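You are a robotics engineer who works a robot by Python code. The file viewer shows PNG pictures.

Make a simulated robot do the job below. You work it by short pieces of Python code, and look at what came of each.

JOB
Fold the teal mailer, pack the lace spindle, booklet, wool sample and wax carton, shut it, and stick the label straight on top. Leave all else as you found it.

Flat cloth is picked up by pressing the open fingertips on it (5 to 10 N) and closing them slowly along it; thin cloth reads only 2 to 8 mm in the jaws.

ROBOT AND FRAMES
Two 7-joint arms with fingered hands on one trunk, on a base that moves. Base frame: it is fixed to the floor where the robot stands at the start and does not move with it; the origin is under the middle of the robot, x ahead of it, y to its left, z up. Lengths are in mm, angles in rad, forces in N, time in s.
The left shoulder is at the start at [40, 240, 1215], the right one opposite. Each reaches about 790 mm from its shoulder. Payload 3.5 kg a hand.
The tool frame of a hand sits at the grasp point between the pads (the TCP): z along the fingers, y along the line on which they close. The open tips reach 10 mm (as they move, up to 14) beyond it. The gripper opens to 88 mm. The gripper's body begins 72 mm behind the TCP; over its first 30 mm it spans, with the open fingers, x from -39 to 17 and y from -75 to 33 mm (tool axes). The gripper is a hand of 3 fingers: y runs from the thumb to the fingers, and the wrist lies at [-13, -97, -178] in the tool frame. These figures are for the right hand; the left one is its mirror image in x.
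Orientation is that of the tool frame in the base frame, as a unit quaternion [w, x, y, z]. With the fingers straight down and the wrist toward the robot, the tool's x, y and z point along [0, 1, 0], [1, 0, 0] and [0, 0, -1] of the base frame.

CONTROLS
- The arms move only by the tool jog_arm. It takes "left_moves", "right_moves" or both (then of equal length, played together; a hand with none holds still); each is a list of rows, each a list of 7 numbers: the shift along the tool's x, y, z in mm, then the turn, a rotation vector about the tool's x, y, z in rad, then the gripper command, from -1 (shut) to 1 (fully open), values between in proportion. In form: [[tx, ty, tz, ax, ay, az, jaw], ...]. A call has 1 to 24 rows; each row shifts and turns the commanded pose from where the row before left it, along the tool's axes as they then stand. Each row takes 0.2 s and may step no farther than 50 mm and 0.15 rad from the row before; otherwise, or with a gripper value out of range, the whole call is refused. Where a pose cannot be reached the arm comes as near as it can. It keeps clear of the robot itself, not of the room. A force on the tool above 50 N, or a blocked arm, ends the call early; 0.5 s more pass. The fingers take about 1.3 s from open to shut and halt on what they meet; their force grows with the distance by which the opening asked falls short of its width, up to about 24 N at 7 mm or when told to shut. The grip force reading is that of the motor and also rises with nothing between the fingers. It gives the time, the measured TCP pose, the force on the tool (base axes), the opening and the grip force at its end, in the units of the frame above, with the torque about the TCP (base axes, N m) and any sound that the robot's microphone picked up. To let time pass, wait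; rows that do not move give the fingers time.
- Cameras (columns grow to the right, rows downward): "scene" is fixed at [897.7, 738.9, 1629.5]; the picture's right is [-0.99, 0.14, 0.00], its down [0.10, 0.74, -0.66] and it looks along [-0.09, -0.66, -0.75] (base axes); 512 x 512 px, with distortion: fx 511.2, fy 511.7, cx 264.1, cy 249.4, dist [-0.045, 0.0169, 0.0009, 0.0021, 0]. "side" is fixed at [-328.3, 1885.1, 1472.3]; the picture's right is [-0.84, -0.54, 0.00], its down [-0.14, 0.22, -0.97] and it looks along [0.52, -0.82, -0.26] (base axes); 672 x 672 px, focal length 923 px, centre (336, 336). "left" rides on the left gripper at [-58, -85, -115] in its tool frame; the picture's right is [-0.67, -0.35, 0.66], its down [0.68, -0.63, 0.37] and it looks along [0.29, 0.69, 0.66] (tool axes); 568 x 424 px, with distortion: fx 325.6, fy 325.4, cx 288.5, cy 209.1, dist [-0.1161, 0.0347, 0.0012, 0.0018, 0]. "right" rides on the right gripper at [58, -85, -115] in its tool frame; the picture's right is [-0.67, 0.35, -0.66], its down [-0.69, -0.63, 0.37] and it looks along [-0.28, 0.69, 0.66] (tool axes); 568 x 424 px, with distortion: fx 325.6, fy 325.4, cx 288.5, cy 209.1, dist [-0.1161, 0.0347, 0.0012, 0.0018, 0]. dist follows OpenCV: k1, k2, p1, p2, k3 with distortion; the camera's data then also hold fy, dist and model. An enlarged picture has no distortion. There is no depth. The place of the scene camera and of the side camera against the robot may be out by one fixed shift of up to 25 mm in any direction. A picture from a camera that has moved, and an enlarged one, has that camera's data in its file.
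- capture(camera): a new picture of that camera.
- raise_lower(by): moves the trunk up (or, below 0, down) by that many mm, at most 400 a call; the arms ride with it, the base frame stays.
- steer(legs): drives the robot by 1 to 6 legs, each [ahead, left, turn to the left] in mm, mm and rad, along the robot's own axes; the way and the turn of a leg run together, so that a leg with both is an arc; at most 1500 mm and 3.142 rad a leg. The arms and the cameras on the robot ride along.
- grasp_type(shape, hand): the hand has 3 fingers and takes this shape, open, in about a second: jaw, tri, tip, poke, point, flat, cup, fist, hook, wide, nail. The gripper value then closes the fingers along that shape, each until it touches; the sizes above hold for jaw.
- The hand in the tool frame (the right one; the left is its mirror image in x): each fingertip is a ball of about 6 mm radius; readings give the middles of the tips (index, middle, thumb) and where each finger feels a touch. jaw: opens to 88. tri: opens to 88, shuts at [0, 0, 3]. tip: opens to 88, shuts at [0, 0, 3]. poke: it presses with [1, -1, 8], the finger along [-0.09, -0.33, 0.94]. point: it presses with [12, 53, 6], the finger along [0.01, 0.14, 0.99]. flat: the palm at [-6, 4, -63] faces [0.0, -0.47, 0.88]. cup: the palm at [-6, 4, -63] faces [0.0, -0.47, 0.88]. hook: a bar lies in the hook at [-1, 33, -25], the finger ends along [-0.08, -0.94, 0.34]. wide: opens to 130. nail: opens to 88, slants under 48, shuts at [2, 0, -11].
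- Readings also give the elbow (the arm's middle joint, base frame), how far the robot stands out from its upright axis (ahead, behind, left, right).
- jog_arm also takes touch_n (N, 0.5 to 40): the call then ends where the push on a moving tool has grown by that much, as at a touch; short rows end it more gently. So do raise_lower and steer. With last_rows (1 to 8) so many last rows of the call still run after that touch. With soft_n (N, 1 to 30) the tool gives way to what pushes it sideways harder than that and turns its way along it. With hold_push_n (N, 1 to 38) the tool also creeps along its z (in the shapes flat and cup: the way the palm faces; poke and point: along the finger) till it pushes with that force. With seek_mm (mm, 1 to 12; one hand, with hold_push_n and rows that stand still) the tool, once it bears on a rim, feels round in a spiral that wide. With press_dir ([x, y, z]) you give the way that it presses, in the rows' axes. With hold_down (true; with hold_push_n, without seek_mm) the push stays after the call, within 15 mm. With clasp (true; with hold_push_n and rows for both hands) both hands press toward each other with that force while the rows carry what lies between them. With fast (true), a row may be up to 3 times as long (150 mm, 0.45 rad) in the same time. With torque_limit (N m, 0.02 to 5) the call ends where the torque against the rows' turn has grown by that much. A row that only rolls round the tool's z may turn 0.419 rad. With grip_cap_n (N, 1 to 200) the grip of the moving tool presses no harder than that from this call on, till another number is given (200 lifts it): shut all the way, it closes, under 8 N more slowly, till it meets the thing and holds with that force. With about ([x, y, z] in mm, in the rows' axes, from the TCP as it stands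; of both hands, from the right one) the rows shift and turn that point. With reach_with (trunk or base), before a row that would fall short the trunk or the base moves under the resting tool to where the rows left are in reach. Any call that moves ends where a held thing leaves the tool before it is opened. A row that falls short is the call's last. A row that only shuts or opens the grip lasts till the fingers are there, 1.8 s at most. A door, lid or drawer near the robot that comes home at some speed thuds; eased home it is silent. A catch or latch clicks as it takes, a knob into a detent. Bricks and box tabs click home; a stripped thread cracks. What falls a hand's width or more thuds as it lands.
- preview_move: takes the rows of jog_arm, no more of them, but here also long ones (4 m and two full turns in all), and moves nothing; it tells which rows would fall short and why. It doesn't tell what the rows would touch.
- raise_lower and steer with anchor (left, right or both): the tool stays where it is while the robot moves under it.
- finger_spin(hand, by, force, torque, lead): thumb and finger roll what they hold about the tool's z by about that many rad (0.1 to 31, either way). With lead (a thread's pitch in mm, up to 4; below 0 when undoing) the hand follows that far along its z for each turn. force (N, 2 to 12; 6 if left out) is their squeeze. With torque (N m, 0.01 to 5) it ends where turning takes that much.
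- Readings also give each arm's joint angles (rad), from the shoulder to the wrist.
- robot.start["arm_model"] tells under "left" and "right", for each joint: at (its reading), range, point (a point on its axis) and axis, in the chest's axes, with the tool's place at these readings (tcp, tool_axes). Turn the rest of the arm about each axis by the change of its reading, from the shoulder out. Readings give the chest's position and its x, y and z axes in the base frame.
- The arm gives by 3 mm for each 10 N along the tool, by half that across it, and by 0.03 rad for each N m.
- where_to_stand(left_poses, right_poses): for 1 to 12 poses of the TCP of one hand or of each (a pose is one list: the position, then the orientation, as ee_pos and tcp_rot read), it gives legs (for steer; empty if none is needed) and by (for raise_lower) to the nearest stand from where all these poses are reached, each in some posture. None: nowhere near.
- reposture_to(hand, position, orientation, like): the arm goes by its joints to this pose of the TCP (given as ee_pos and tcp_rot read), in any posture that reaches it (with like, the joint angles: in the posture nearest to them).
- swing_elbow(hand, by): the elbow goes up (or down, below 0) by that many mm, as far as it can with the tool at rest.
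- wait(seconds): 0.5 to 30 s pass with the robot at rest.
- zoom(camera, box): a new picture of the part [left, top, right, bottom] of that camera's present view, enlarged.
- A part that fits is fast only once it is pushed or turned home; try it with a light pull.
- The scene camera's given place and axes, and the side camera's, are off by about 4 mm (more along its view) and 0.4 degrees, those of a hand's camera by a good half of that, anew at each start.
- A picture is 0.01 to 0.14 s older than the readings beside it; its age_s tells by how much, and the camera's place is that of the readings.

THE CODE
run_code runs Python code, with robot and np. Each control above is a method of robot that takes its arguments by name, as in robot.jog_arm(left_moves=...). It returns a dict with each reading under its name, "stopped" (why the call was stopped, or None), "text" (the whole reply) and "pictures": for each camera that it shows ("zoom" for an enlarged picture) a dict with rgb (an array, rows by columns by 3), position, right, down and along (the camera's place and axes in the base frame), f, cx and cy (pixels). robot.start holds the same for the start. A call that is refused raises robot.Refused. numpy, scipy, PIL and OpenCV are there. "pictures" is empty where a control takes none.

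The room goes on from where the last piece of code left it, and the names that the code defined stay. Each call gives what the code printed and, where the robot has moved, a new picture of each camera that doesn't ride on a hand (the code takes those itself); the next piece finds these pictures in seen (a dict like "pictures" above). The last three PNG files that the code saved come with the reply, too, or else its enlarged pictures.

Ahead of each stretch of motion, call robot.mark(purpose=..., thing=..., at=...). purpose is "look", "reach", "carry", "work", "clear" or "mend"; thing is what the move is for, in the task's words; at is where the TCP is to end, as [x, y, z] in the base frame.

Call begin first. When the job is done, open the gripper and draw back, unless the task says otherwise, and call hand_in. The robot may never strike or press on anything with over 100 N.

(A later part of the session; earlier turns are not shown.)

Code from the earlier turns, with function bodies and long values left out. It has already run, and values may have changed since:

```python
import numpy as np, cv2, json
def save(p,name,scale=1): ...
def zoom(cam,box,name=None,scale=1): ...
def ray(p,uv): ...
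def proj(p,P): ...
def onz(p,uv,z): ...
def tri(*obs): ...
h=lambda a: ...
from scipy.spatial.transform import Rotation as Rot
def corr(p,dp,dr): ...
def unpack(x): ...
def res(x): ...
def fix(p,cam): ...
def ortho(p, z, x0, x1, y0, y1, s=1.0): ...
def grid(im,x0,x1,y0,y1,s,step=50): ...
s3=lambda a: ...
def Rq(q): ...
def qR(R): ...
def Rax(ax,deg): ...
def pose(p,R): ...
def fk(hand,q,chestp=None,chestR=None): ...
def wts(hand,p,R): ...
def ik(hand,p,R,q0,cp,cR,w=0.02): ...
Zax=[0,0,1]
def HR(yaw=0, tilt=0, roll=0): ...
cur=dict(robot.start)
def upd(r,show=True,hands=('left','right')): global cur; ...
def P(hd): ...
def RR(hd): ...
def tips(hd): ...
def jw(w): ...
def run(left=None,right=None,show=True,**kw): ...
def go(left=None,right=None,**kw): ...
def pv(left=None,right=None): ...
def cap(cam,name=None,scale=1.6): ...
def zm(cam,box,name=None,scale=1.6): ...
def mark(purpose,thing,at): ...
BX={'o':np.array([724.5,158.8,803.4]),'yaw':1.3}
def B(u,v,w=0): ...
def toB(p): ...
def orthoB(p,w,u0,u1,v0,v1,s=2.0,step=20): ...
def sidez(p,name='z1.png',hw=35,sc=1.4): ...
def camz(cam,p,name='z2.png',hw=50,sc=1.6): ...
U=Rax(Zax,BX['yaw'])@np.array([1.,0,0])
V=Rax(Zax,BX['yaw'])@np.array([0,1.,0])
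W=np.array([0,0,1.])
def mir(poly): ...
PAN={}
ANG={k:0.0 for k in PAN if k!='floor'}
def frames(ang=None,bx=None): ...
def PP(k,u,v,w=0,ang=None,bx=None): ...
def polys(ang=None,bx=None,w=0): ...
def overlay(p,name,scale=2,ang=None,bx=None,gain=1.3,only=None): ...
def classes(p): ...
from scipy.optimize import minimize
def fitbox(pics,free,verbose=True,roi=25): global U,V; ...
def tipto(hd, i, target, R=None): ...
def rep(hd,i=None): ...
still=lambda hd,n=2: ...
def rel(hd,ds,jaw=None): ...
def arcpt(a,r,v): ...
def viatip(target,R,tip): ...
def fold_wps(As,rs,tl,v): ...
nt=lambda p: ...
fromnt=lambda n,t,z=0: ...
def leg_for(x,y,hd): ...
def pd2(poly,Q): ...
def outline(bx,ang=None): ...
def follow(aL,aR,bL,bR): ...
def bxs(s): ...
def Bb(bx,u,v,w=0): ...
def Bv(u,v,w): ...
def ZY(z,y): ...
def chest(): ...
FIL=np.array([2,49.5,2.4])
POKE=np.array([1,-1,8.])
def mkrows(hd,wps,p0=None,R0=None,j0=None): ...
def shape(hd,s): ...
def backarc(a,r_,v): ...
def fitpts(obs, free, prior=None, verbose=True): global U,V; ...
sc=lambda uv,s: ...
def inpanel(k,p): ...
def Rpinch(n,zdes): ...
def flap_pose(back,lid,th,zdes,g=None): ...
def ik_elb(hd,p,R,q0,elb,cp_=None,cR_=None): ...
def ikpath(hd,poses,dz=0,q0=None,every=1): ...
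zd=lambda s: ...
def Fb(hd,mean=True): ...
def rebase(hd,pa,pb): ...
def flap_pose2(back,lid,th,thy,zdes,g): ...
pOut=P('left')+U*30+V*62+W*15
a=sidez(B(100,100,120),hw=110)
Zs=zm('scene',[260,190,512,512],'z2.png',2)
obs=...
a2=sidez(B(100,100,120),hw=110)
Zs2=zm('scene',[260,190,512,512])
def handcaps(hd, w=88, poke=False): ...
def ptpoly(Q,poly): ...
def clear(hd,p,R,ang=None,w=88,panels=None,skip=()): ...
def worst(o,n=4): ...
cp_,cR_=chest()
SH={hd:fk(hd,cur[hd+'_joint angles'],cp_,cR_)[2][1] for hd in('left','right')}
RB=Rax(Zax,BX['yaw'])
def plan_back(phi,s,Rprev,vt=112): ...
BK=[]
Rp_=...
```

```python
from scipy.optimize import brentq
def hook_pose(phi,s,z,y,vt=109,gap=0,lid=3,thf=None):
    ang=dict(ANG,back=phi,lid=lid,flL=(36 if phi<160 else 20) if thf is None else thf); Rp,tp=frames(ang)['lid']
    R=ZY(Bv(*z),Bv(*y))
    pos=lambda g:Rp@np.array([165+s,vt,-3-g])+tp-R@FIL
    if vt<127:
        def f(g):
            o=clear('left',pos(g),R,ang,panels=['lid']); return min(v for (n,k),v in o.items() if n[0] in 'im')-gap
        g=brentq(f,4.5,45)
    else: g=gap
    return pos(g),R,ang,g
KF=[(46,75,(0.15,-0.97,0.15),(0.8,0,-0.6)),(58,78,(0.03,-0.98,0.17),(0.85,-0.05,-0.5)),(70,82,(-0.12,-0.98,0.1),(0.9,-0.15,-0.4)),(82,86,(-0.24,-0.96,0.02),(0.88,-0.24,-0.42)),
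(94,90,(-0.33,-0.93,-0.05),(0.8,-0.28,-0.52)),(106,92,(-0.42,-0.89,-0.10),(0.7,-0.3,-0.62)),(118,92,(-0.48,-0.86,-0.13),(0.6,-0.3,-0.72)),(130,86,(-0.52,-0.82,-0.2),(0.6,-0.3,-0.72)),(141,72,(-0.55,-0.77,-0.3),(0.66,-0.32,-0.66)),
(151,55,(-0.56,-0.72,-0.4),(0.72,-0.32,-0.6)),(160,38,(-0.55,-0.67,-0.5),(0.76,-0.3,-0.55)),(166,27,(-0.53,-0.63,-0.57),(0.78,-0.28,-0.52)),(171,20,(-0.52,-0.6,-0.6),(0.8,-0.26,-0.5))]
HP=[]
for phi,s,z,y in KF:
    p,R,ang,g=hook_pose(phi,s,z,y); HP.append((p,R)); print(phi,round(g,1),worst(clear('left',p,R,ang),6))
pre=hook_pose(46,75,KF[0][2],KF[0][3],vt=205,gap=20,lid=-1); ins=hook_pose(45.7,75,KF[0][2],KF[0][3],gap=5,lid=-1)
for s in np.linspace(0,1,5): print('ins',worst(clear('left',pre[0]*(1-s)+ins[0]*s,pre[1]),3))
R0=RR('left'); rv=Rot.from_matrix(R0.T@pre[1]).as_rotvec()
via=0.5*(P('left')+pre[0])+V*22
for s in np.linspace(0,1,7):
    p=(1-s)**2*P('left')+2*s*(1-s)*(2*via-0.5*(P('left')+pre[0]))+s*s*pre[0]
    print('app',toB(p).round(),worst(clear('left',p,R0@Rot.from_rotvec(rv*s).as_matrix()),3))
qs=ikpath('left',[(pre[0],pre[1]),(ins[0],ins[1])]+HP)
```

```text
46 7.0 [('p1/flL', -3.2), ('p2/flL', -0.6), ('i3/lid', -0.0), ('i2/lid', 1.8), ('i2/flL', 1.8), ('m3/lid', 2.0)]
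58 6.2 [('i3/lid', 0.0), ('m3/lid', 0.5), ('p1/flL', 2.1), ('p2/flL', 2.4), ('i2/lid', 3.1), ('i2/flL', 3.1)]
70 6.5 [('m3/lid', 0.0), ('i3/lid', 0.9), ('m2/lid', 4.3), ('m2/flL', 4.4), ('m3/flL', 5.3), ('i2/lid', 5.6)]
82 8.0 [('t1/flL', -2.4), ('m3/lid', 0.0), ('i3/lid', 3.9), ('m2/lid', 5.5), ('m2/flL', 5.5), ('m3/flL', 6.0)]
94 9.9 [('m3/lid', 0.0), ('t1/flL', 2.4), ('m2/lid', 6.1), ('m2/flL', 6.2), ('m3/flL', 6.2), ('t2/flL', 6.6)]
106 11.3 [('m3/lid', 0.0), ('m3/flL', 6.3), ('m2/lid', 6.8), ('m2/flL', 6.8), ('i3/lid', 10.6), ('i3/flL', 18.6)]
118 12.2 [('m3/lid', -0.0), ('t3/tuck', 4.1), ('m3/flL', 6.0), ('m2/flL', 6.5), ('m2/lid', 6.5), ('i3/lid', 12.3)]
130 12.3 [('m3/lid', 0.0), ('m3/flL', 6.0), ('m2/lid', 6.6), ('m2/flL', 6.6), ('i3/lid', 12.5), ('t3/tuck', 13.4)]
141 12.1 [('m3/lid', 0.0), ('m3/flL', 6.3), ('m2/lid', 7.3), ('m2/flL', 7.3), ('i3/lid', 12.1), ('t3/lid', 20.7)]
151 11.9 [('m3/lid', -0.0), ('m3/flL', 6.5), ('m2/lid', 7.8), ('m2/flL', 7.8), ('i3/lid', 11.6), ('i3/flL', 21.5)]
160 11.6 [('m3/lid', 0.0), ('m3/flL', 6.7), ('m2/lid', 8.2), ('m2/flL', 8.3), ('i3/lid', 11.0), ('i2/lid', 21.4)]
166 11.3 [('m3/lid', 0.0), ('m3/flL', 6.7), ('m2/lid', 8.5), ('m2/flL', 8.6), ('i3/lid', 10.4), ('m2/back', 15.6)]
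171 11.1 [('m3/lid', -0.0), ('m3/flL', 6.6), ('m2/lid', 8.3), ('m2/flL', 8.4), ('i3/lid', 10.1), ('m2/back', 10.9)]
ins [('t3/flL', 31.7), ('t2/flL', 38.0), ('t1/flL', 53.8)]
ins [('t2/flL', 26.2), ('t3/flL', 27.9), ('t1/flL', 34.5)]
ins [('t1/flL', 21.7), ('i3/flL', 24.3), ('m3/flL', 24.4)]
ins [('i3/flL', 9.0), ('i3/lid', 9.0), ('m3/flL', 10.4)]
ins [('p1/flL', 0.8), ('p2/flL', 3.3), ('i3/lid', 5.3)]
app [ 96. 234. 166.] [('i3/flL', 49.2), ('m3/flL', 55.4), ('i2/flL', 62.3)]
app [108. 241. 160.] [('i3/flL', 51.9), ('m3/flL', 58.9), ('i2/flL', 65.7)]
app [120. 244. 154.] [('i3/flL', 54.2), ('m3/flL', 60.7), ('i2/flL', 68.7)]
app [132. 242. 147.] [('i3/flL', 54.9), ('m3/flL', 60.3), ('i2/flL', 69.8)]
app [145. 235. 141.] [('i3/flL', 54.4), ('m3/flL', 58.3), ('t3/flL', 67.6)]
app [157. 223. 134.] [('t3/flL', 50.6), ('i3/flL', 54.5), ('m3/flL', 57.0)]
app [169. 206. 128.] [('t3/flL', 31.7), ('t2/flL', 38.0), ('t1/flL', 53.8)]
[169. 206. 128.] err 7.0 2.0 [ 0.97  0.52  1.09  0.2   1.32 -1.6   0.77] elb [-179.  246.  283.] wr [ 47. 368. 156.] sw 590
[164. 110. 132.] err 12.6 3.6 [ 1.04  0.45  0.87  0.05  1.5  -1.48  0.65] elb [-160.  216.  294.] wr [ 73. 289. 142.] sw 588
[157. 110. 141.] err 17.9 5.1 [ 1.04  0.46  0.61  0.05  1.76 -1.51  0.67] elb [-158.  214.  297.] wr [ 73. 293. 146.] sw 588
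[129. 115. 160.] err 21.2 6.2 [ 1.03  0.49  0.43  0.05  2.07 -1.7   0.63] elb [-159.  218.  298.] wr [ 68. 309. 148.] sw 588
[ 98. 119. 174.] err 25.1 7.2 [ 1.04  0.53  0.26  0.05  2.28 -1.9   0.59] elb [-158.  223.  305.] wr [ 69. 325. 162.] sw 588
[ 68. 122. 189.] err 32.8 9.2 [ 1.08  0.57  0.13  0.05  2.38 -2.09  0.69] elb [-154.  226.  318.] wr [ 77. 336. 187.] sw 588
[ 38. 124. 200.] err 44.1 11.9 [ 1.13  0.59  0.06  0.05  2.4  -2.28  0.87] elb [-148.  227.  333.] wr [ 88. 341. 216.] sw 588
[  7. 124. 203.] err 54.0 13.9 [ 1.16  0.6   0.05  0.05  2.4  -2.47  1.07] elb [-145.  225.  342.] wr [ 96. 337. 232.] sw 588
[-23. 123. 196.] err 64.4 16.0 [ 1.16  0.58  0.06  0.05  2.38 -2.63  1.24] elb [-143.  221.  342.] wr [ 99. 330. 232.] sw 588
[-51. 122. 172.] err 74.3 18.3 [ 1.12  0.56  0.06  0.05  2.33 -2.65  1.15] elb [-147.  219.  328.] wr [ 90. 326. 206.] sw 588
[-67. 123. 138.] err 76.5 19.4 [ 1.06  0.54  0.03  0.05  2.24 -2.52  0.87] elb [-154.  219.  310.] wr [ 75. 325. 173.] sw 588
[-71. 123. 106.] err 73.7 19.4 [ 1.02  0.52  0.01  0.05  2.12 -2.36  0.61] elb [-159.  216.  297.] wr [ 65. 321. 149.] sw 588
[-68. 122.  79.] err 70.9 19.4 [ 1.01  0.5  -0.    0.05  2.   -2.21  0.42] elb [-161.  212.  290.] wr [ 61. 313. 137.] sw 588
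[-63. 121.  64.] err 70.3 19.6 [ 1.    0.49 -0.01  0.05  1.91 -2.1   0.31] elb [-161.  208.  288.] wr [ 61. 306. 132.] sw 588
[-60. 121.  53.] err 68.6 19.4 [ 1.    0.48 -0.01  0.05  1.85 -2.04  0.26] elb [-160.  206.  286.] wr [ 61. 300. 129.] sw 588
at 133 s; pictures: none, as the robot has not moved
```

```python
def ikpath(hd,poses,dz=0,q0=None,every=1):
    cp_,cR_=chest(); q=np.array(cur[hd+'_joint angles']) if q0 is None else q0; out=[]
    for i,(p,R) in enumerate(poses):
        q=q.copy(); q[3]=max(q[3],0.5)
        q,e,a,pts=ik(hd,np.array(p,float),R,q,cp_+[0,0,dz],cR_,0.005)
        if i%every==0 or i==len(poses)-1: print(toB(p).round(),'err',round(e,1),round(a,1),q,'elb',toB(pts[3]).round(),'wr',toB(pts[5]).round(),'sw',round(np.linalg.norm(pts[5]-pts[1])))
        out.append(q)
    return out
KF=[(46,70,(0.36,-0.93,0.05),(0.75,0.25,-0.6)),(58,74,(0.24,-0.97,0.08),(0.82,0.15,-0.55)),(70,80,(0.08,-0.99,0.05),(0.88,0,-0.47)),(82,86,(-0.08,-0.99,0.0),(0.86,-0.1,-0.48)),
(94,90,(-0.2,-0.97,-0.03),(0.78,-0.18,-0.58)),(106,94,(-0.32,-0.94,-0.05),(0.66,-0.22,-0.7)),(118,96,(-0.42,-0.9,-0.08),(0.55,-0.25,-0.78)),(130,90,(-0.48,-0.86,-0.15),(0.56,-0.25,-0.76)),(141,74,(-0.52,-0.8,-0.27),(0.64,-0.28,-0.68)),
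(151,55,(-0.54,-0.74,-0.4),(0.72,-0.3,-0.6)),(160,38,(-0.53,-0.68,-0.5),(0.76,-0.3,-0.55)),(166,27,(-0.52,-0.63,-0.57),(0.78,-0.28,-0.52)),(171,20,(-0.51,-0.6,-0.6),(0.8,-0.26,-0.5))]
HP=[]
for phi,s,z,y in KF:
    p,R,ang,g=hook_pose(phi,s,z,y); HP.append((p,R)); print(phi,round(g,1),worst(clear('left',p,R,ang),5))
pre=hook_pose(46,66,KF[0][2],KF[0][3],vt=200,gap=14,lid=-1); ins=hook_pose(45.7,70,KF[0][2],KF[0][3],gap=4,lid=-1)
for s in np.linspace(0,1,5): print('ins',worst(clear('left',pre[0]*(1-s)+ins[0]*s,pre[1]),3))
qs=ikpath('left',[(pre[0],pre[1]),(ins[0],ins[1])]+HP)
pv(left=[(pre[0],pre[1],1.0,45),(ins[0],ins[1],1.0,45)]+[(p,R,1.0,-1) for p,R in HP[:10]])
```

```text
46 9.9 [('p1/flL', -14.9), ('p2/flL', -8.2), ('m1/flL', -7.2), ('i1/flL', -5.6), ('i2/flL', -0.0)]
58 8.2 [('p2/flL', -12.2), ('p1/flL', -11.1), ('m1/flL', -3.3), ('m2/lid', 0.0), ('m2/flL', 0.0)]
70 6.9 [('p2/flL', -8.4), ('p1/flL', -6.4), ('m2/lid', 0.0), ('m2/flL', 0.0), ('m3/lid', 0.1)]
82 8.4 [('m3/lid', -0.0), ('m2/lid', 2.4), ('m2/flL', 2.4), ('m3/flL', 3.4), ('p2/flL', 3.7)]
94 10.4 [('m3/lid', 0.0), ('m2/lid', 3.5), ('m2/flL', 3.5), ('m3/flL', 4.2), ('t1/flL', 6.4)]
106 12.0 [('m3/lid', 0.0), ('m2/lid', 4.3), ('m2/flL', 4.3), ('m3/flL', 4.7), ('i3/lid', 11.9)]
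118 12.6 [('m3/lid', -0.0), ('t3/tuck', 3.4), ('m2/flL', 4.7), ('m2/lid', 4.7), ('m3/flL', 4.9)]
130 12.5 [('m3/lid', -0.0), ('m3/flL', 5.1), ('m2/lid', 5.2), ('m2/flL', 5.2), ('i3/lid', 13.0)]
141 12.2 [('m3/lid', 0.0), ('m3/flL', 5.8), ('m2/lid', 6.4), ('m2/flL', 6.4), ('i3/lid', 12.4)]
151 11.9 [('m3/lid', 0.0), ('m3/flL', 6.4), ('m2/lid', 7.6), ('m2/flL', 7.6), ('i3/lid', 11.7)]
160 11.6 [('m3/lid', -0.0), ('m3/flL', 6.6), ('m2/lid', 8.2), ('m2/flL', 8.2), ('i3/lid', 11.1)]
166 11.3 [('m3/lid', 0.0), ('m3/flL', 6.7), ('m2/lid', 8.6), ('m2/flL', 8.6), ('i3/lid', 10.5)]
171 11.1 [('m3/lid', -0.0), ('m3/flL', 6.6), ('m2/lid', 8.4), ('m2/flL', 8.4), ('i3/lid', 10.1)]
ins [('t2/flL', 33.3), ('t3/flL', 33.5), ('t1/flL', 43.3)]
ins [('t1/flL', 32.8), ('t2/flL', 32.9), ('i3/flL', 34.1)]
ins [('i3/flL', 21.0), ('m3/flL', 21.5), ('m3/lid', 23.3)]
ins [('p1/flL', 7.0), ('i3/flL', 8.3), ('i3/lid', 8.3)]
ins [('p1/flL', -12.7), ('p2/flL', -9.2), ('m1/flL', -1.2)]
[160. 190. 126.] err 0.0 0.0 [ 0.55  0.63 -0.07  0.97  2.06 -0.95  1.04] elb [-263.  276.  210.] wr [ 16. 327. 165.] sw 546
[164.  99. 127.] err 0.0 0.0 [ 0.53  0.55 -0.2   1.17  1.8  -0.73  1.24] elb [-266.  254.  193.] wr [ 20. 236. 167.] sw 521
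[157.  99. 135.] err 0.0 0.0 [ 0.51  0.58 -0.21  1.24  1.77 -0.72  1.3 ] elb [-273.  261.  193.] wr [ 13. 236. 175.] sw 512
[130. 104. 158.] err 0.0 0.0 [ 0.46  0.6  -0.14  1.3   1.94 -0.87  1.17] elb [-285.  272.  191.] wr [  1. 258. 187.] sw 503
[ 99. 109. 176.] err 0.0 0.0 [ 0.43  0.64 -0.09  1.34  2.1  -1.06  1.06] elb [-294.  284.  195.] wr [ -7. 281. 202.] sw 496
[ 69. 115. 192.] err 0.0 0.0 [ 0.44  0.73 -0.11  1.37  2.24 -1.24  1.09] elb [-295.  305.  212.] wr [ -8. 299. 228.] sw 492
[ 39. 118. 203.] err 0.0 0.0 [ 0.46  0.84 -0.17  1.42  2.35 -1.39  1.23] elb [-296.  328.  236.] wr [-10. 308. 255.] sw 483
[  9. 120. 209.] err 0.0 0.0 [ 0.49  0.95 -0.26  1.44  2.48 -1.54  1.39] elb [-293.  345.  261.] wr [ -8. 311. 277.] sw 479
[-22. 120. 202.] err 0.0 0.0 [ 0.51  1.02 -0.34  1.49  2.55 -1.65  1.48] elb [-294.  356.  276.] wr [-12. 305. 285.] sw 471
[-51. 120. 178.] err 0.0 0.0 [ 0.43  1.02 -0.33  1.57  2.49 -1.65  1.41] elb [-312.  361.  270.] wr [-32. 299. 271.] sw 456
[-68. 121. 141.] err 0.0 0.0 [ 0.35  0.97 -0.29  1.61  2.36 -1.63  1.22] elb [-329.  356.  250.] wr [-48. 293. 247.] sw 449
[-71. 122. 106.] err 0.0 0.0 [ 0.31  0.91 -0.27  1.6   2.22 -1.61  1.04] elb [-335.  346.  233.] wr [-55. 286. 225.] sw 450
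[-68. 122.  79.] err 0.0 0.0 [ 0.3   0.86 -0.27  1.59  2.09 -1.58  0.93] elb [-336.  336.  221.] wr [-55. 276. 210.] sw 452
[-63. 121.  64.] err 0.0 0.0 [ 0.31  0.84 -0.28  1.59  1.99 -1.56  0.89] elb [-333.  331.  216.] wr [-54. 266. 205.] sw 453
[-60. 121.  53.] err 0.0 0.0 [ 0.32  0.82 -0.29  1.58  1.94 -1.55  0.86] elb [-331.  327.  213.] wr [-52. 261. 199.] sw 455
29 rows: every row is in reach
left fingertips at the last pose, as now bent (base frame): [[490.0, 377.0, 970.0], [480.0, 378.0, 960.0], [426.0, 386.0, 1045.0]]
at 135 s; pictures: scene, side
```

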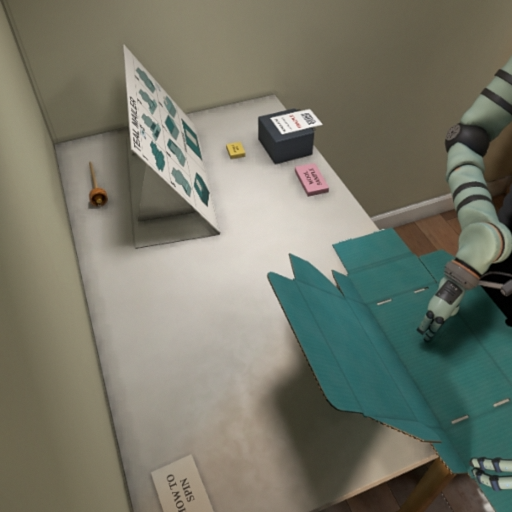

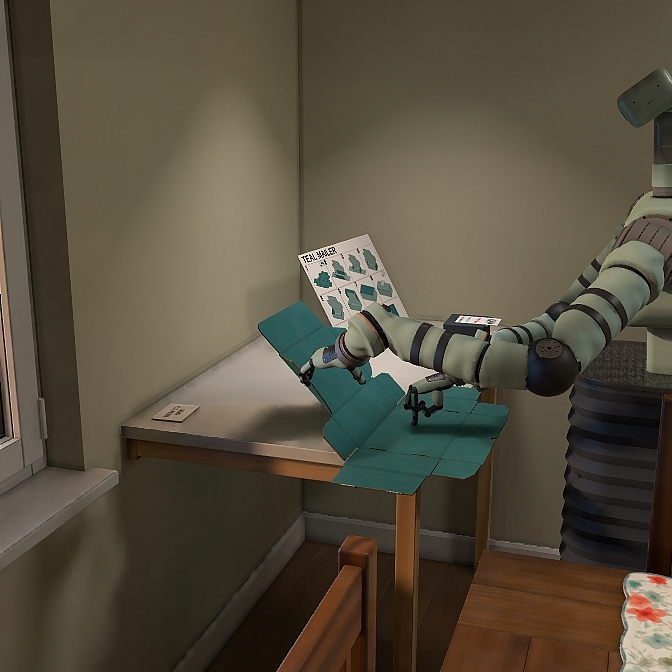

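```python
KF[0]=(46,72,(0.22,-0.97,0.13),(0.78,0.1,-0.6)); KF[1]=(58,76,(0.11,-0.98,0.14),(0.84,0.03,-0.52)); KF[2]=(70,81,(-0.02,-0.99,0.08),(0.88,-0.06,-0.46)); KF[3]=(82,86,(-0.13,-0.98,0.02),(0.86,-0.14,-0.48))
HP=[hook_pose(*k)[:2] for k in KF]
pre=hook_pose(46,68,KF[0][2],KF[0][3],vt=195,gap=14,lid=-1); ins=hook_pose(45.7,72,KF[0][2],KF[0][3],gap=4,lid=-1)
print(worst(clear('left',ins[0],ins[1]))); ikpath('left',[pre[:2],ins[:2]]+HP[:4],every=1)
Rw_=HR(BX['yaw']+72,10); pW=viatip(B(25,-262,3),Rw_,POKE)
mark('reach','teal mailer: hold the right wing',pW)
Rr=mkrows('right',[(P('right')+W*22-V*12,None,None,-2),(pW+W*22+V*15,Rw_,None,-7),(pW,Rw_,None,-2)])
Lr=mkrows('left',[(pre[0],pre[1],1.0,-11)])
r=run(Lr,Rr,show=False)
r=run(right=still('right',4),hold_push_n=14,hold_down=True); rep('right')
mark('work','teal mailer back wall',HP[9][0])
r=run(left=mkrows('left',[(ins[0],ins[1],None,-4)]+[(p,R,None,-1) for p,R in HP[1:4]]),show=False)
r=run(left=mkrows('left',[(p,R,None,-1) for p,R in HP[4:10]])+still('left',3)); print(Fb('left')); rep('left')
ANG.update(back=151,lid=3)
a=sidez(B(0,100,80),hw=110); overlay(a,'z1.png',1.4); pr=cap('right','r.png')
```

```text
[('p1/flL', -3.8), ('p2/flL', -0.3), ('i3/lid', 4.3), ('i2/flL', 5.0)]
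[160. 193. 127.] err 0.0 0.0 [ 0.72  0.58  0.05  0.6   2.23 -1.31  0.89] elb [-220.  256.  235.] wr [ 37. 352. 153.] sw 578
[162. 107. 131.] err 0.0 0.0 [ 0.61  0.49 -0.05  0.94  2.05 -1.05  1.04] elb [-243.  236.  200.] wr [ 39. 266. 157.] sw 549
[155. 107. 139.] err 0.0 0.0 [ 0.58  0.51 -0.06  1.02  2.04 -1.04  1.09] elb [-252.  243.  197.] wr [ 32. 266. 164.] sw 540
[128. 111. 159.] err 0.0 0.0 [ 0.53  0.53 -0.02  1.11  2.13 -1.15  1.02] elb [-266.  254.  193.] wr [ 19. 281. 175.] sw 529
[ 99. 114. 176.] err 0.0 0.0 [ 0.5   0.59 -0.02  1.19  2.21 -1.28  1.01] elb [-275.  270.  197.] wr [ 11. 296. 196.] sw 518
[ 69. 117. 192.] err 0.0 0.0 [ 0.47  0.68 -0.05  1.29  2.27 -1.38  1.09] elb [-284.  293.  208.] wr [  2. 306. 224.] sw 504
t 140.6 stopped: None
 left pos [618.0, 492.8, 931.6] F [-0.1, 0.1, 0.4] T [-0.02, -0.03, 0.01] w 81.5 g 0.0
 right pos [586.6, 20.9, 810.6] F [-3.3, -0.3, 15.1] T [0.02, 0.06, 0.02] w 0.2 g 0.0
  left_mean force: [-0.15, -0.03, 0.18]
  right_mean force: [-2.38, -1.24, 13.26]
  right_still pressing with: 14
  right_touch: [[3.9, 2.1, 8.9], None, None]
  right joints allow a turn about the tool's z of: [0.175, -3.491]
right tips(tool) [[2.4, 0.1, 2.2], [-7.6, -2.9, -40.1], [5.8, -2.9, -33.8]] in box frame [array([  22.6, -262. ,    5.1]), array([  29.5, -274.9,   46.1]), array([  17. , -269.7,   40.1])]
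t 146.7 stopped: None
 left pos [409.9, 378.4, 912.2] F [0.3, 3.6, 4.2] T [0.03, -0.1, 0.09] w 75.8 g 0.1
 right pos [587.7, 18.8, 810.8] F [0.7, -6.4, 14.2] T [0.11, 0.01, -0.02] w 0.2 g 0.1
  left_mean force: [-0.18, 4.38, 3.46]
  left_touch: [None, None, [-13.6, -17.2, -73.8]]
  right_mean force: [1.3, -5.78, 15.06]
  right_still pressing with: 14
  right_touch: [[2.3, 6.8, 9.3], None, None]
  left joints allow a turn about the tool's z of: [1.222, -1.571]
[0.78 4.31 3.46]
left tips(tool) [[-5.4, 49.7, 2.5], [9.1, 50.6, 3.2], [-0.5, -45.3, 1.7]] in box frame [array([-30.5, 106.6,  82.9]), array([-34.9, 114.9,  71.8]), array([-105.4,  134.1,  134.7])]
at 149 s; pictures: scene, side, z1.png, r.png
```

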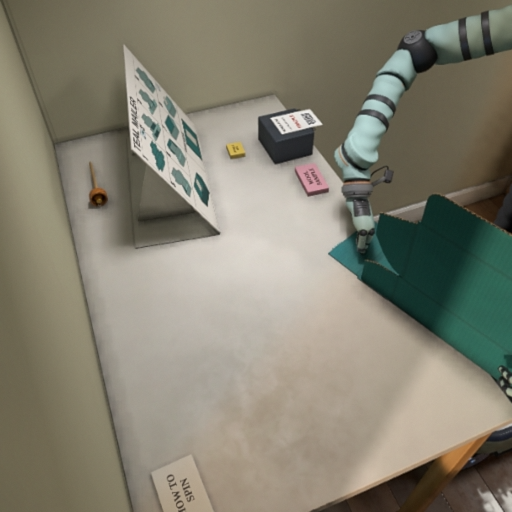

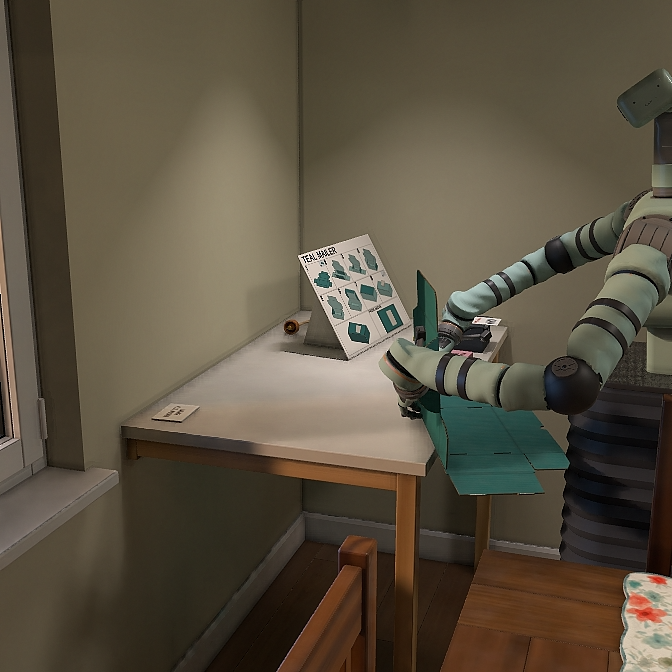

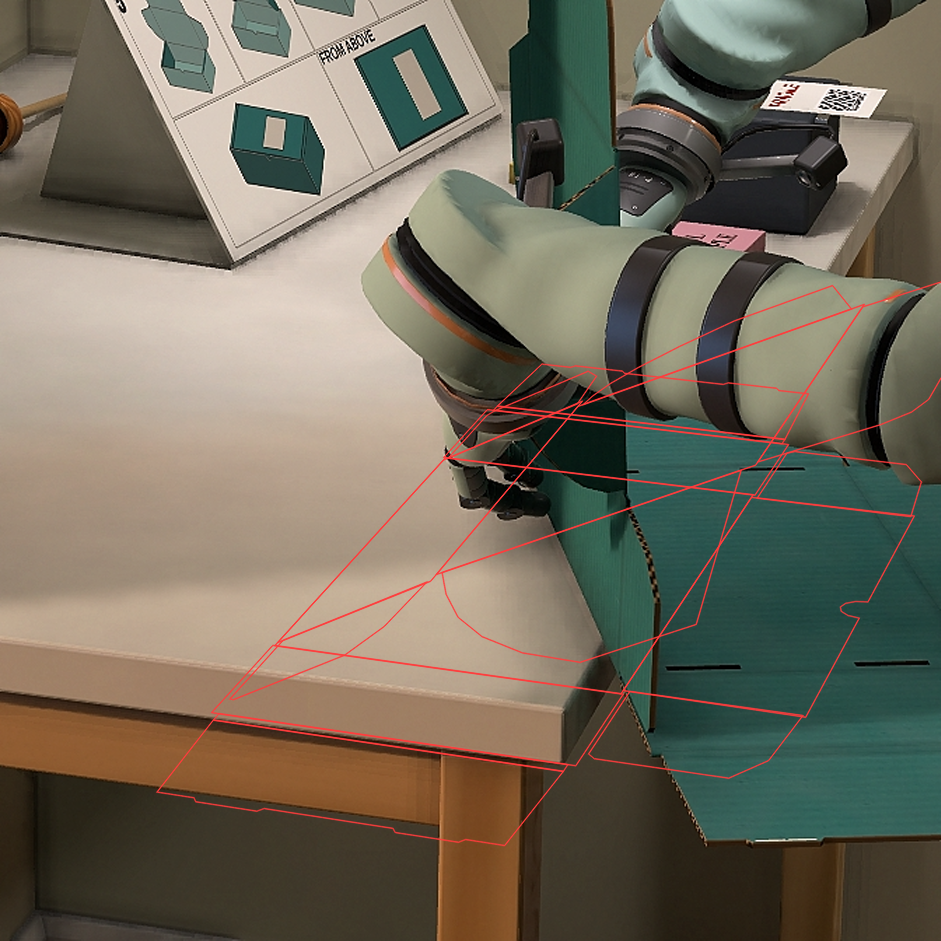

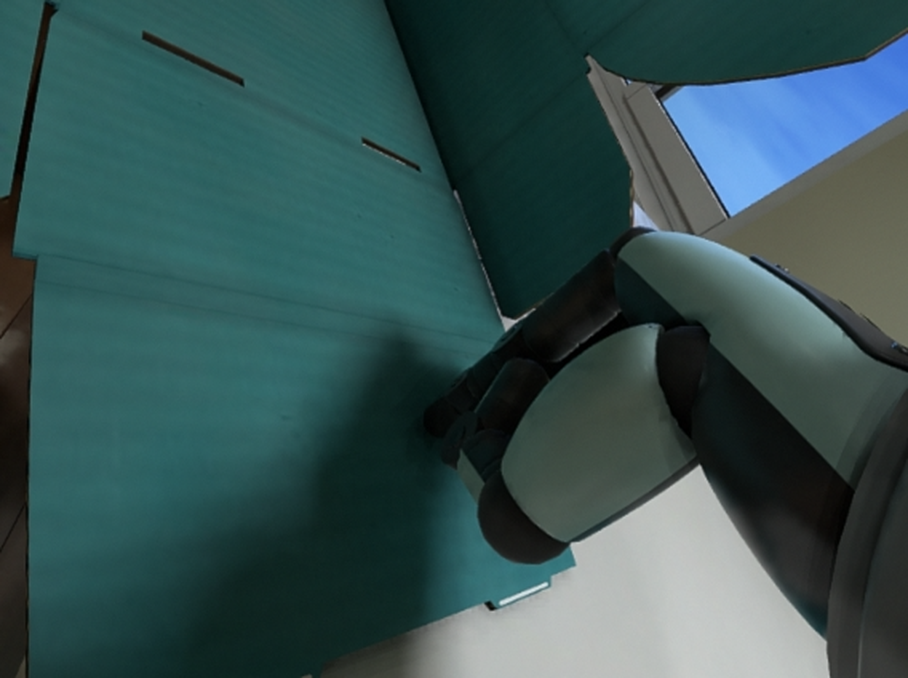

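```python
import inspect
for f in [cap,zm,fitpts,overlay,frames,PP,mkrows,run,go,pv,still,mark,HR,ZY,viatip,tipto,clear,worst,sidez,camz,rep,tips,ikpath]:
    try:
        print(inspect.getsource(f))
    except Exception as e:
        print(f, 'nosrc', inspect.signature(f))
s1=cap('scene','scene_now')
s2=cap('side','side_now')
r1=cap('right','right_now')
rep('left');rep('right')
print(BX,ANG)
```

```text
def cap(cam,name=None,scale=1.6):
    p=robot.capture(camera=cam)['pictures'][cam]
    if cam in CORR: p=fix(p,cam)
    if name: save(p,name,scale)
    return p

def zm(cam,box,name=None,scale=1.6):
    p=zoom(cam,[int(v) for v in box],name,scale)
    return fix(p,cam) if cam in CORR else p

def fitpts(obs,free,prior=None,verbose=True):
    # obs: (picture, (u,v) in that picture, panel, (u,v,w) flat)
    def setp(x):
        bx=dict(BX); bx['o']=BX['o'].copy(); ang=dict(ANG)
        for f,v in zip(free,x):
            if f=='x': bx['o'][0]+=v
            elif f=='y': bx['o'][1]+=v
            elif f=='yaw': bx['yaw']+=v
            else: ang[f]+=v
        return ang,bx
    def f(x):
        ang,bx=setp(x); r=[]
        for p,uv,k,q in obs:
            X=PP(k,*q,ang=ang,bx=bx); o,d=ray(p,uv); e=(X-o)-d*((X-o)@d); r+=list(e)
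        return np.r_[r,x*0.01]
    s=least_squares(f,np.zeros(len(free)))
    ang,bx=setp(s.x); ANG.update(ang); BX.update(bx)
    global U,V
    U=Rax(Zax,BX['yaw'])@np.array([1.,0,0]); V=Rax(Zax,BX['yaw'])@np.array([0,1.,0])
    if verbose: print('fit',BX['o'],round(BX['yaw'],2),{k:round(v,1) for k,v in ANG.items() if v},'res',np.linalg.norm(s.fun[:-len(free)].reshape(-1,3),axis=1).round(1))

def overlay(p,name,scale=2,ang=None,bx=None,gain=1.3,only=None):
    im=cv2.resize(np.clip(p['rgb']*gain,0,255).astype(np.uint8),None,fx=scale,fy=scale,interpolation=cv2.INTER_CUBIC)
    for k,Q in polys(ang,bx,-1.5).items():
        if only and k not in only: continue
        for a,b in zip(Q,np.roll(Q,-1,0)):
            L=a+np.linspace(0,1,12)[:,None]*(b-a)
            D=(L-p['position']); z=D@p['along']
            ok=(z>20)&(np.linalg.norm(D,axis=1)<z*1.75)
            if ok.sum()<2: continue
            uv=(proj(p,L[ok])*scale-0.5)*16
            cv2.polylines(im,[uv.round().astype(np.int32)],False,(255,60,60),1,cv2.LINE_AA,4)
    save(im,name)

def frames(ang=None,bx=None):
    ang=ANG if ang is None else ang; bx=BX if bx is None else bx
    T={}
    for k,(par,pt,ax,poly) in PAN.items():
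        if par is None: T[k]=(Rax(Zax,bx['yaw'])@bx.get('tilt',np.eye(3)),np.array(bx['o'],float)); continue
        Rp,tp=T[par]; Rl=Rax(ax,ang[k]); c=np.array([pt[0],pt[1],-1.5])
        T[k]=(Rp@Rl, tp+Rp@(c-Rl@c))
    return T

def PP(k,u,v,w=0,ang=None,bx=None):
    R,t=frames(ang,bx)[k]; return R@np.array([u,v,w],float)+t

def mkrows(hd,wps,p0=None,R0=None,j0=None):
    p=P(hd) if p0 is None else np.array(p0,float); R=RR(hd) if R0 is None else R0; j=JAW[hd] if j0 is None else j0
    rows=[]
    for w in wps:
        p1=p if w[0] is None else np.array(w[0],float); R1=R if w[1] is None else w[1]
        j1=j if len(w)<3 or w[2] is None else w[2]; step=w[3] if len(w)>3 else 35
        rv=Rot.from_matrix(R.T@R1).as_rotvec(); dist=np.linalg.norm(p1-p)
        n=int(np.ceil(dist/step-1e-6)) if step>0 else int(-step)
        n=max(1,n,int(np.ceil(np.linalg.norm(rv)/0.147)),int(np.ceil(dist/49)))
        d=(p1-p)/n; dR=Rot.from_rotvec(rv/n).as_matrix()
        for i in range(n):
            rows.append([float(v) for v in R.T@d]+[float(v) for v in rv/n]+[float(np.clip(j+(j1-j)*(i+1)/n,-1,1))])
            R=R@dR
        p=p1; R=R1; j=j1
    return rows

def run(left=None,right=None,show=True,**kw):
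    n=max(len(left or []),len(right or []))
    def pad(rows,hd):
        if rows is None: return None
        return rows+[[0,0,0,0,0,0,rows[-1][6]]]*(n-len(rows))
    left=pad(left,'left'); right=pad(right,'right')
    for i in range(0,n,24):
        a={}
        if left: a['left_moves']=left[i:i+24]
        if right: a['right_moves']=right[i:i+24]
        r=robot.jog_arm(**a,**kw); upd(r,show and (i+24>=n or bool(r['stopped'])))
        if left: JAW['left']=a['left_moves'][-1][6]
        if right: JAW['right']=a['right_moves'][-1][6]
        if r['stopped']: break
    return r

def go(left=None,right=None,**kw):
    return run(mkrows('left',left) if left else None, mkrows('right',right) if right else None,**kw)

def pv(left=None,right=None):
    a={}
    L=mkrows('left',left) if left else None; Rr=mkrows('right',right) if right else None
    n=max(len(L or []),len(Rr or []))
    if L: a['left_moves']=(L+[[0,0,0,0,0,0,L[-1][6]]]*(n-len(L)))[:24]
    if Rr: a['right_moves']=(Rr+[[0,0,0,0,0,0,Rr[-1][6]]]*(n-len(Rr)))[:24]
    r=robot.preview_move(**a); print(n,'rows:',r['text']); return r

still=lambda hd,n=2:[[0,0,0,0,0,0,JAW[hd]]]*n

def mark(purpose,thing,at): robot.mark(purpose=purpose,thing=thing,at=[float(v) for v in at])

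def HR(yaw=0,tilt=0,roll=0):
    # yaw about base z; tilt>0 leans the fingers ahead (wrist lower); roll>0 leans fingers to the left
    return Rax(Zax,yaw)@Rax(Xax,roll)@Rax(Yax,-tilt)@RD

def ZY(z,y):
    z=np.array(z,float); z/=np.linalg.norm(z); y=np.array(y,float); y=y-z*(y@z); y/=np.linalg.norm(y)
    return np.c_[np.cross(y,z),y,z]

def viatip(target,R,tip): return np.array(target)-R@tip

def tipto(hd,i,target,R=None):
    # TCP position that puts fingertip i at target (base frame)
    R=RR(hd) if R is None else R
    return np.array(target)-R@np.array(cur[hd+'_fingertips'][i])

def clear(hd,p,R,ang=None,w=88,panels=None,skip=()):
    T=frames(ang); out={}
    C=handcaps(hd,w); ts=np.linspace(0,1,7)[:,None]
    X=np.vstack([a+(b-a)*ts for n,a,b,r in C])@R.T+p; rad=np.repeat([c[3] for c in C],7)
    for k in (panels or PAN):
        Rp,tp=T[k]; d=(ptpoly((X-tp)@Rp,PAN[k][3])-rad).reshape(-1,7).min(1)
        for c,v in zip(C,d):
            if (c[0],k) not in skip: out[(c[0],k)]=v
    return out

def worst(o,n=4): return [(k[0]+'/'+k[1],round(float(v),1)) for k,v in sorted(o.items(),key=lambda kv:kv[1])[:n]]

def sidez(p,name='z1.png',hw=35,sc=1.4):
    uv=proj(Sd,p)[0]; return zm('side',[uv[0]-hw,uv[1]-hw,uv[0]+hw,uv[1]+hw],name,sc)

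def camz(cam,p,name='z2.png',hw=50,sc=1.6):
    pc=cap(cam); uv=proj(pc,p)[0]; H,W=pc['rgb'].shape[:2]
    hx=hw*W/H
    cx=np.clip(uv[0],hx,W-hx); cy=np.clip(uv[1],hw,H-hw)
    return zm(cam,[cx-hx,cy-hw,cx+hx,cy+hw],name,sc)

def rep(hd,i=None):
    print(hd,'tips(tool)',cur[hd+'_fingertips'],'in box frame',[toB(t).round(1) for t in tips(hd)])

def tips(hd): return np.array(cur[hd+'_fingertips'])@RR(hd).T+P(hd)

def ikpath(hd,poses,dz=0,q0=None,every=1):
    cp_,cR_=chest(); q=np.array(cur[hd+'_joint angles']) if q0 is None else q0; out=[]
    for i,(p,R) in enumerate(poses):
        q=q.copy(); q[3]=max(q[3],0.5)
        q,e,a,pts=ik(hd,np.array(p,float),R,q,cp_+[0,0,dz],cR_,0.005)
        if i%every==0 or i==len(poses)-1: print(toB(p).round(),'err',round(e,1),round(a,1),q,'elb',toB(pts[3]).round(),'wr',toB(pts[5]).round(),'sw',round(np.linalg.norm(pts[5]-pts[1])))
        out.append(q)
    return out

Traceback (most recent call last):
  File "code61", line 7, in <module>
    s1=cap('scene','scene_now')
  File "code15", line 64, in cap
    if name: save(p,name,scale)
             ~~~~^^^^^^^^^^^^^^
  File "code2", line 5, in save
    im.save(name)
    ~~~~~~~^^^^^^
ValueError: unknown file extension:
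at 151 s; pictures: none, as the robot has not moved
```

```python
s1=cap('scene','scene_now.png')
s2=cap('side','side_now.png',1.3)
r1=cap('right','right_now.png')
rep('left');rep('right')
print(BX,ANG)
print(PAN)
```

```text
left tips(tool) [[-5.4, 49.7, 2.5], [9.1, 50.6, 3.2], [-0.5, -45.3, 1.7]] in box frame [array([-30.5, 106.6,  82.9]), array([-34.9, 114.9,  71.8]), array([-105.4,  134.1,  134.7])]
right tips(tool) [[1.7, 3.2, 2.8], [-7.6, -2.9, -40.1], [5.0, -2.1, -33.9]] in box frame [array([  24.9, -261.5,    5.2]), array([  29.9, -277. ,   46.4]), array([  18.5, -271.3,   40.5])]
{'o': array([504.84, 272.29, 803.4 ]), 'yaw': np.float64(12.630296281633937)} {'front': 0, 'back': 151, 'lid': 3, 'tuck': np.float64(1.9578025271498354), 'efL': 0.0, 'ebL': 0.0, 'flL': np.float64(35.80608778984502), 'sL': 0.0, 'tL': 0.0, 'iL': 0.0, 'efR': 0.0, 'ebR': 0.0, 'flR': 0, 'sR': 0.0, 'tR': 0.0, 'iR': 0.0}
{'floor': (None, None, None, [(-81.5, -138.5), (81.5, -138.5), (81.5, 138.5), (-81.5, 138.5)]), 'front': ('floor', (-81.5, 0), (0, 1, 0), [(-81.5, -134.5), (-81.5, 134.5), (-164, 136), (np.float64(-164.0), np.float64(11.0)), (np.float64(-158.5), np.float64(9.526279441628827)), (np.float64(-154.47372055837118), np.float64(5.5)), (np.float64(-153.0), np.float64(0.0)), (np.float64(-154.47372055837118), np.float64(-5.499999999999998)), (np.float64(-158.5), np.float64(-9.526279441628823)), (np.float64(-164.0), np.float64(-11.0)), (-164, -136)]), 'back': ('floor', (81.5, 0), (0, -1, 0), [(81.5, -134.5), (81.5, 134.5), (165, 136), (165, -136)]), 'lid': ('back', (165, 0), (0, -1, 0), [(165, -127), (165, 127), (325, 127), (325, -127)]), 'tuck': ('lid', (325, 0), (0, -1, 0), [(325, -122.5), (325, 122.5), (383, 122.5), (396, 117), (401.5, 104), (401.5, -104), (396, -117), (383, -122.5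)]), 'efL': ('front', (0, 134.5), (1, 0, 0), [(-84.5, 134.5), (-84.5, 208), (-88, 212), (-146.5, 212), (-158.5, 188), (-162.5, 134.5)]), 'ebL': ('back', (0, 134.5), (1, 0, 0), [(84.5, 134.5), (84.5, 208), (88, 212), (146.5, 212), (158.5, 188), (162.5, 134.5)]), 'flL': ('lid', (0, 127), (1, 0, 0), [(168, 127), (170, 140), (176, 155), (188, 170), (208, 186), (236, 201), (292, 201), (318, 127)]), 'sL': ('floor', (0, 138.5), (1, 0, 0), [(-82.5, 138.5), (82.5, 138.5), (82.5, 222), (-82.5, 222)]), 'tL': ('sL', (0, 222), (1, 0, 0), [(-79, 222), (79, 222), (79, 229.5), (-79, 229.5)]), 'iL': ('tL', (0, 229.5), (1, 0, 0), [(-79, 229.5), (79, 229.5), (75.5, 309.5), (59, 309.5), (57, 313), (30, 313), (28, 309.5), (-28, 309.5), (-30, 313), (-57, 313), (-59, 309.5), (-75.5, 309.5)]), 'efR': ('front', (0, -134.5), (-1, 0, 0), [(-84.5, -134.5), (-84.5, -208), (-88, -212), (-146.5, -212), (-158.5, -188), (-162.5, -134.5)]), 'ebR': ('back', (0, -134.5), (-1, 0, 0), [(84.5, -134.5), (84.5, -208), (88, -212), (146.5, -212), (158.5, -188), (162.5, -134.5)]), 'flR': ('lid', (0, -127), (-1, 0, 0), [(168, -127), (170, -140), (176, -155), (188, -170), (208, -186), (236, -201), (292, -201), (318, -127)]), 'sR': ('floor', (0, -138.5), (-1, 0, 0), [(-82.5, -138.5), (82.5, -138.5), (82.5, -222), (-82.5, -222)]), 'tR': ('sR', (0, -222), (-1, 0, 0), [(-79, -222), (79, -222), (79, -229.5), (-79, -229.5)]), 'iR': ('tR', (0, -229.5), (-1, 0, 0), [(-79, -229.5), (79, -229.5), (75.5, -309.5), (59, -309.5), (57, -313), (30, -313), (28, -309.5), (-28, -309.5), (-30, -313), (-57, -313), (-59, -309.5), (-75.5, -309.5)])}
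at 155 s; pictures: scene_now.png, side_now.png, right_now.png
```

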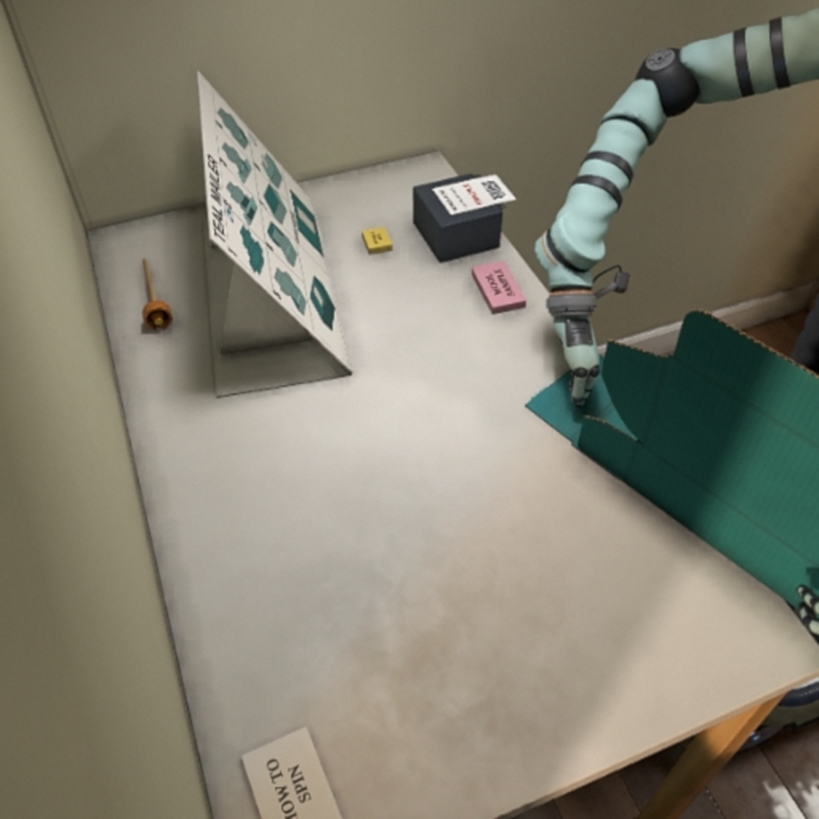

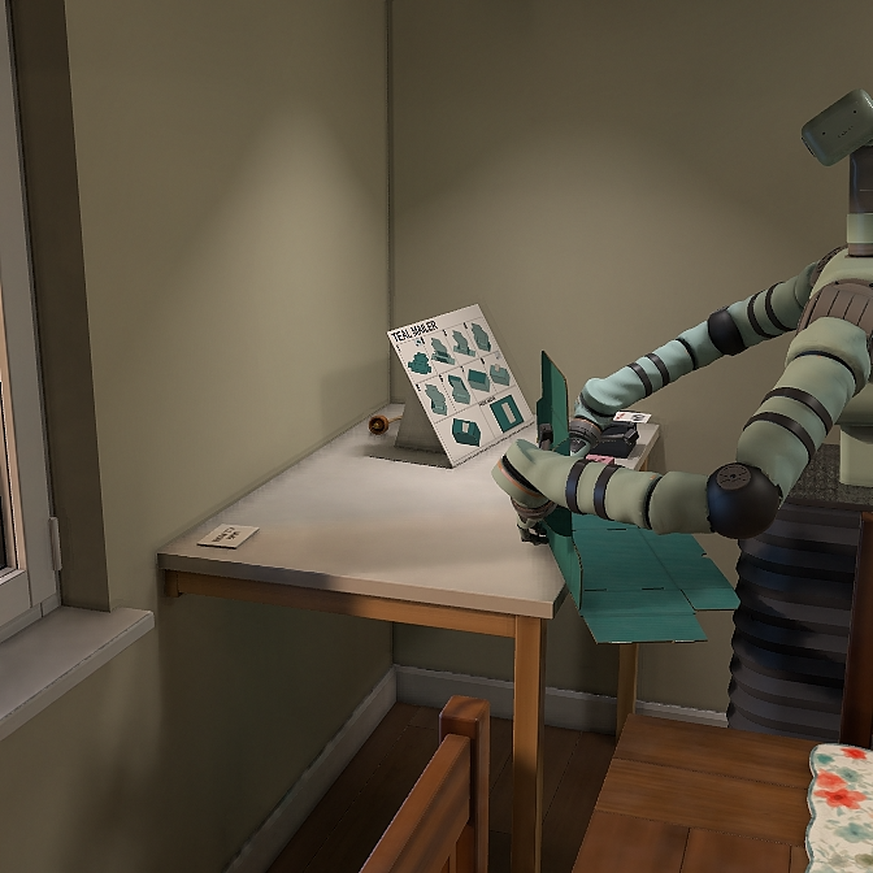

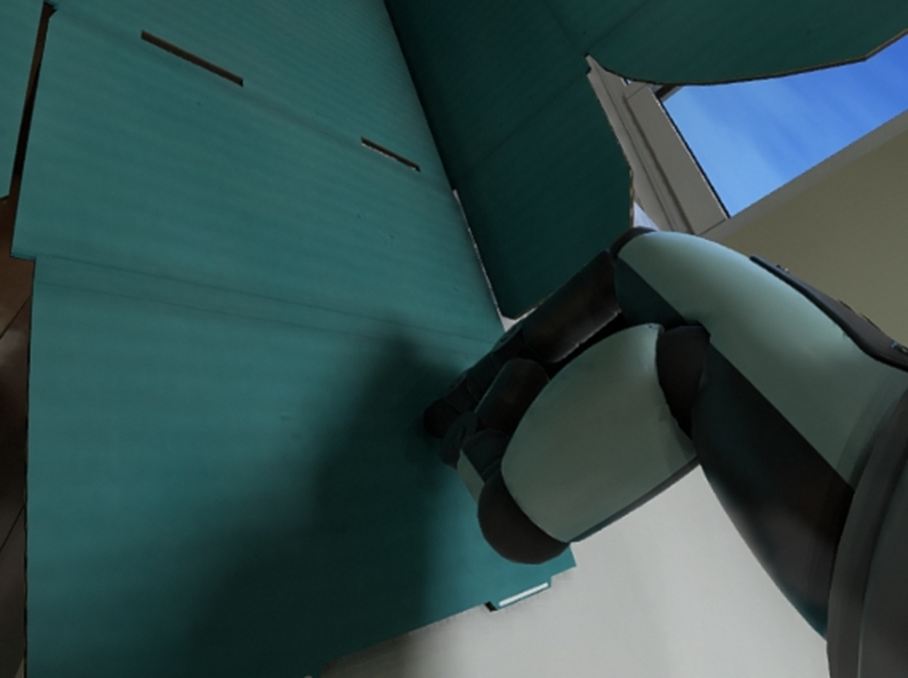

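```python
BX['yaw']=40.; BX['o']=np.array([390,200,803.4]); ANG['back']=90
obs=[(r1,sc((143,36),1.6),'floor',(-60,-131.5,0)),(r1,sc((243,82),1.6),'floor',(-27,-131.5,0)),(r1,sc((362,141),1.6),'floor',(27,-131.5,0)),(r1,sc((419,168),1.6),'floor',(60,-131.5,0)),
(r1,sc((13,254),1.6),'sR',(-82.5,-222,0)),(r1,sc((576,566),1.6),'iR',(75.5,-309.5,0)),
(s2,sc((597,641),1.3),'iL',(75.5,309.5,0)),(s2,sc((707,640),1.3),'iL',(-75.5,309.5,0)),
(s1,sc((526,405),1.6),'iR',(75.5,-309.5,0))]
fitpts(obs,['x','y','yaw'])
obs2=[(s1,sc((610,341),1.6),'flR',(292,-201,-1.5)),(r1,sc((588,57),1.6),'back',(165,-136,0))]
fitpts(obs+obs2,['x','y','yaw','back','lid'])
overlay(s1,'o1.png'); overlay(s2,'o2.png',1.5); overlay(r1,'o3.png')
```

```text
fit [417.98 218.92 803.4 ] 36.32 {'back': 90, 'lid': 3, 'tuck': np.float64(2.0), 'flL': np.float64(35.8)} res [1.3 1.9 1.4 1.9 0.3 1.6 3.1 0.7 2.9]
fit [417.95 218.86 803.4 ] 36.31 {'back': np.float64(93.2), 'lid': np.float64(-7.6), 'tuck': np.float64(2.0), 'flL': np.float64(35.8)} res [1.3 2.  1.4 2.  0.2 1.7 3.1 0.7 2.8 1.3 5.3]
at 155 s; pictures: o1.png, o2.png, o3.png
```

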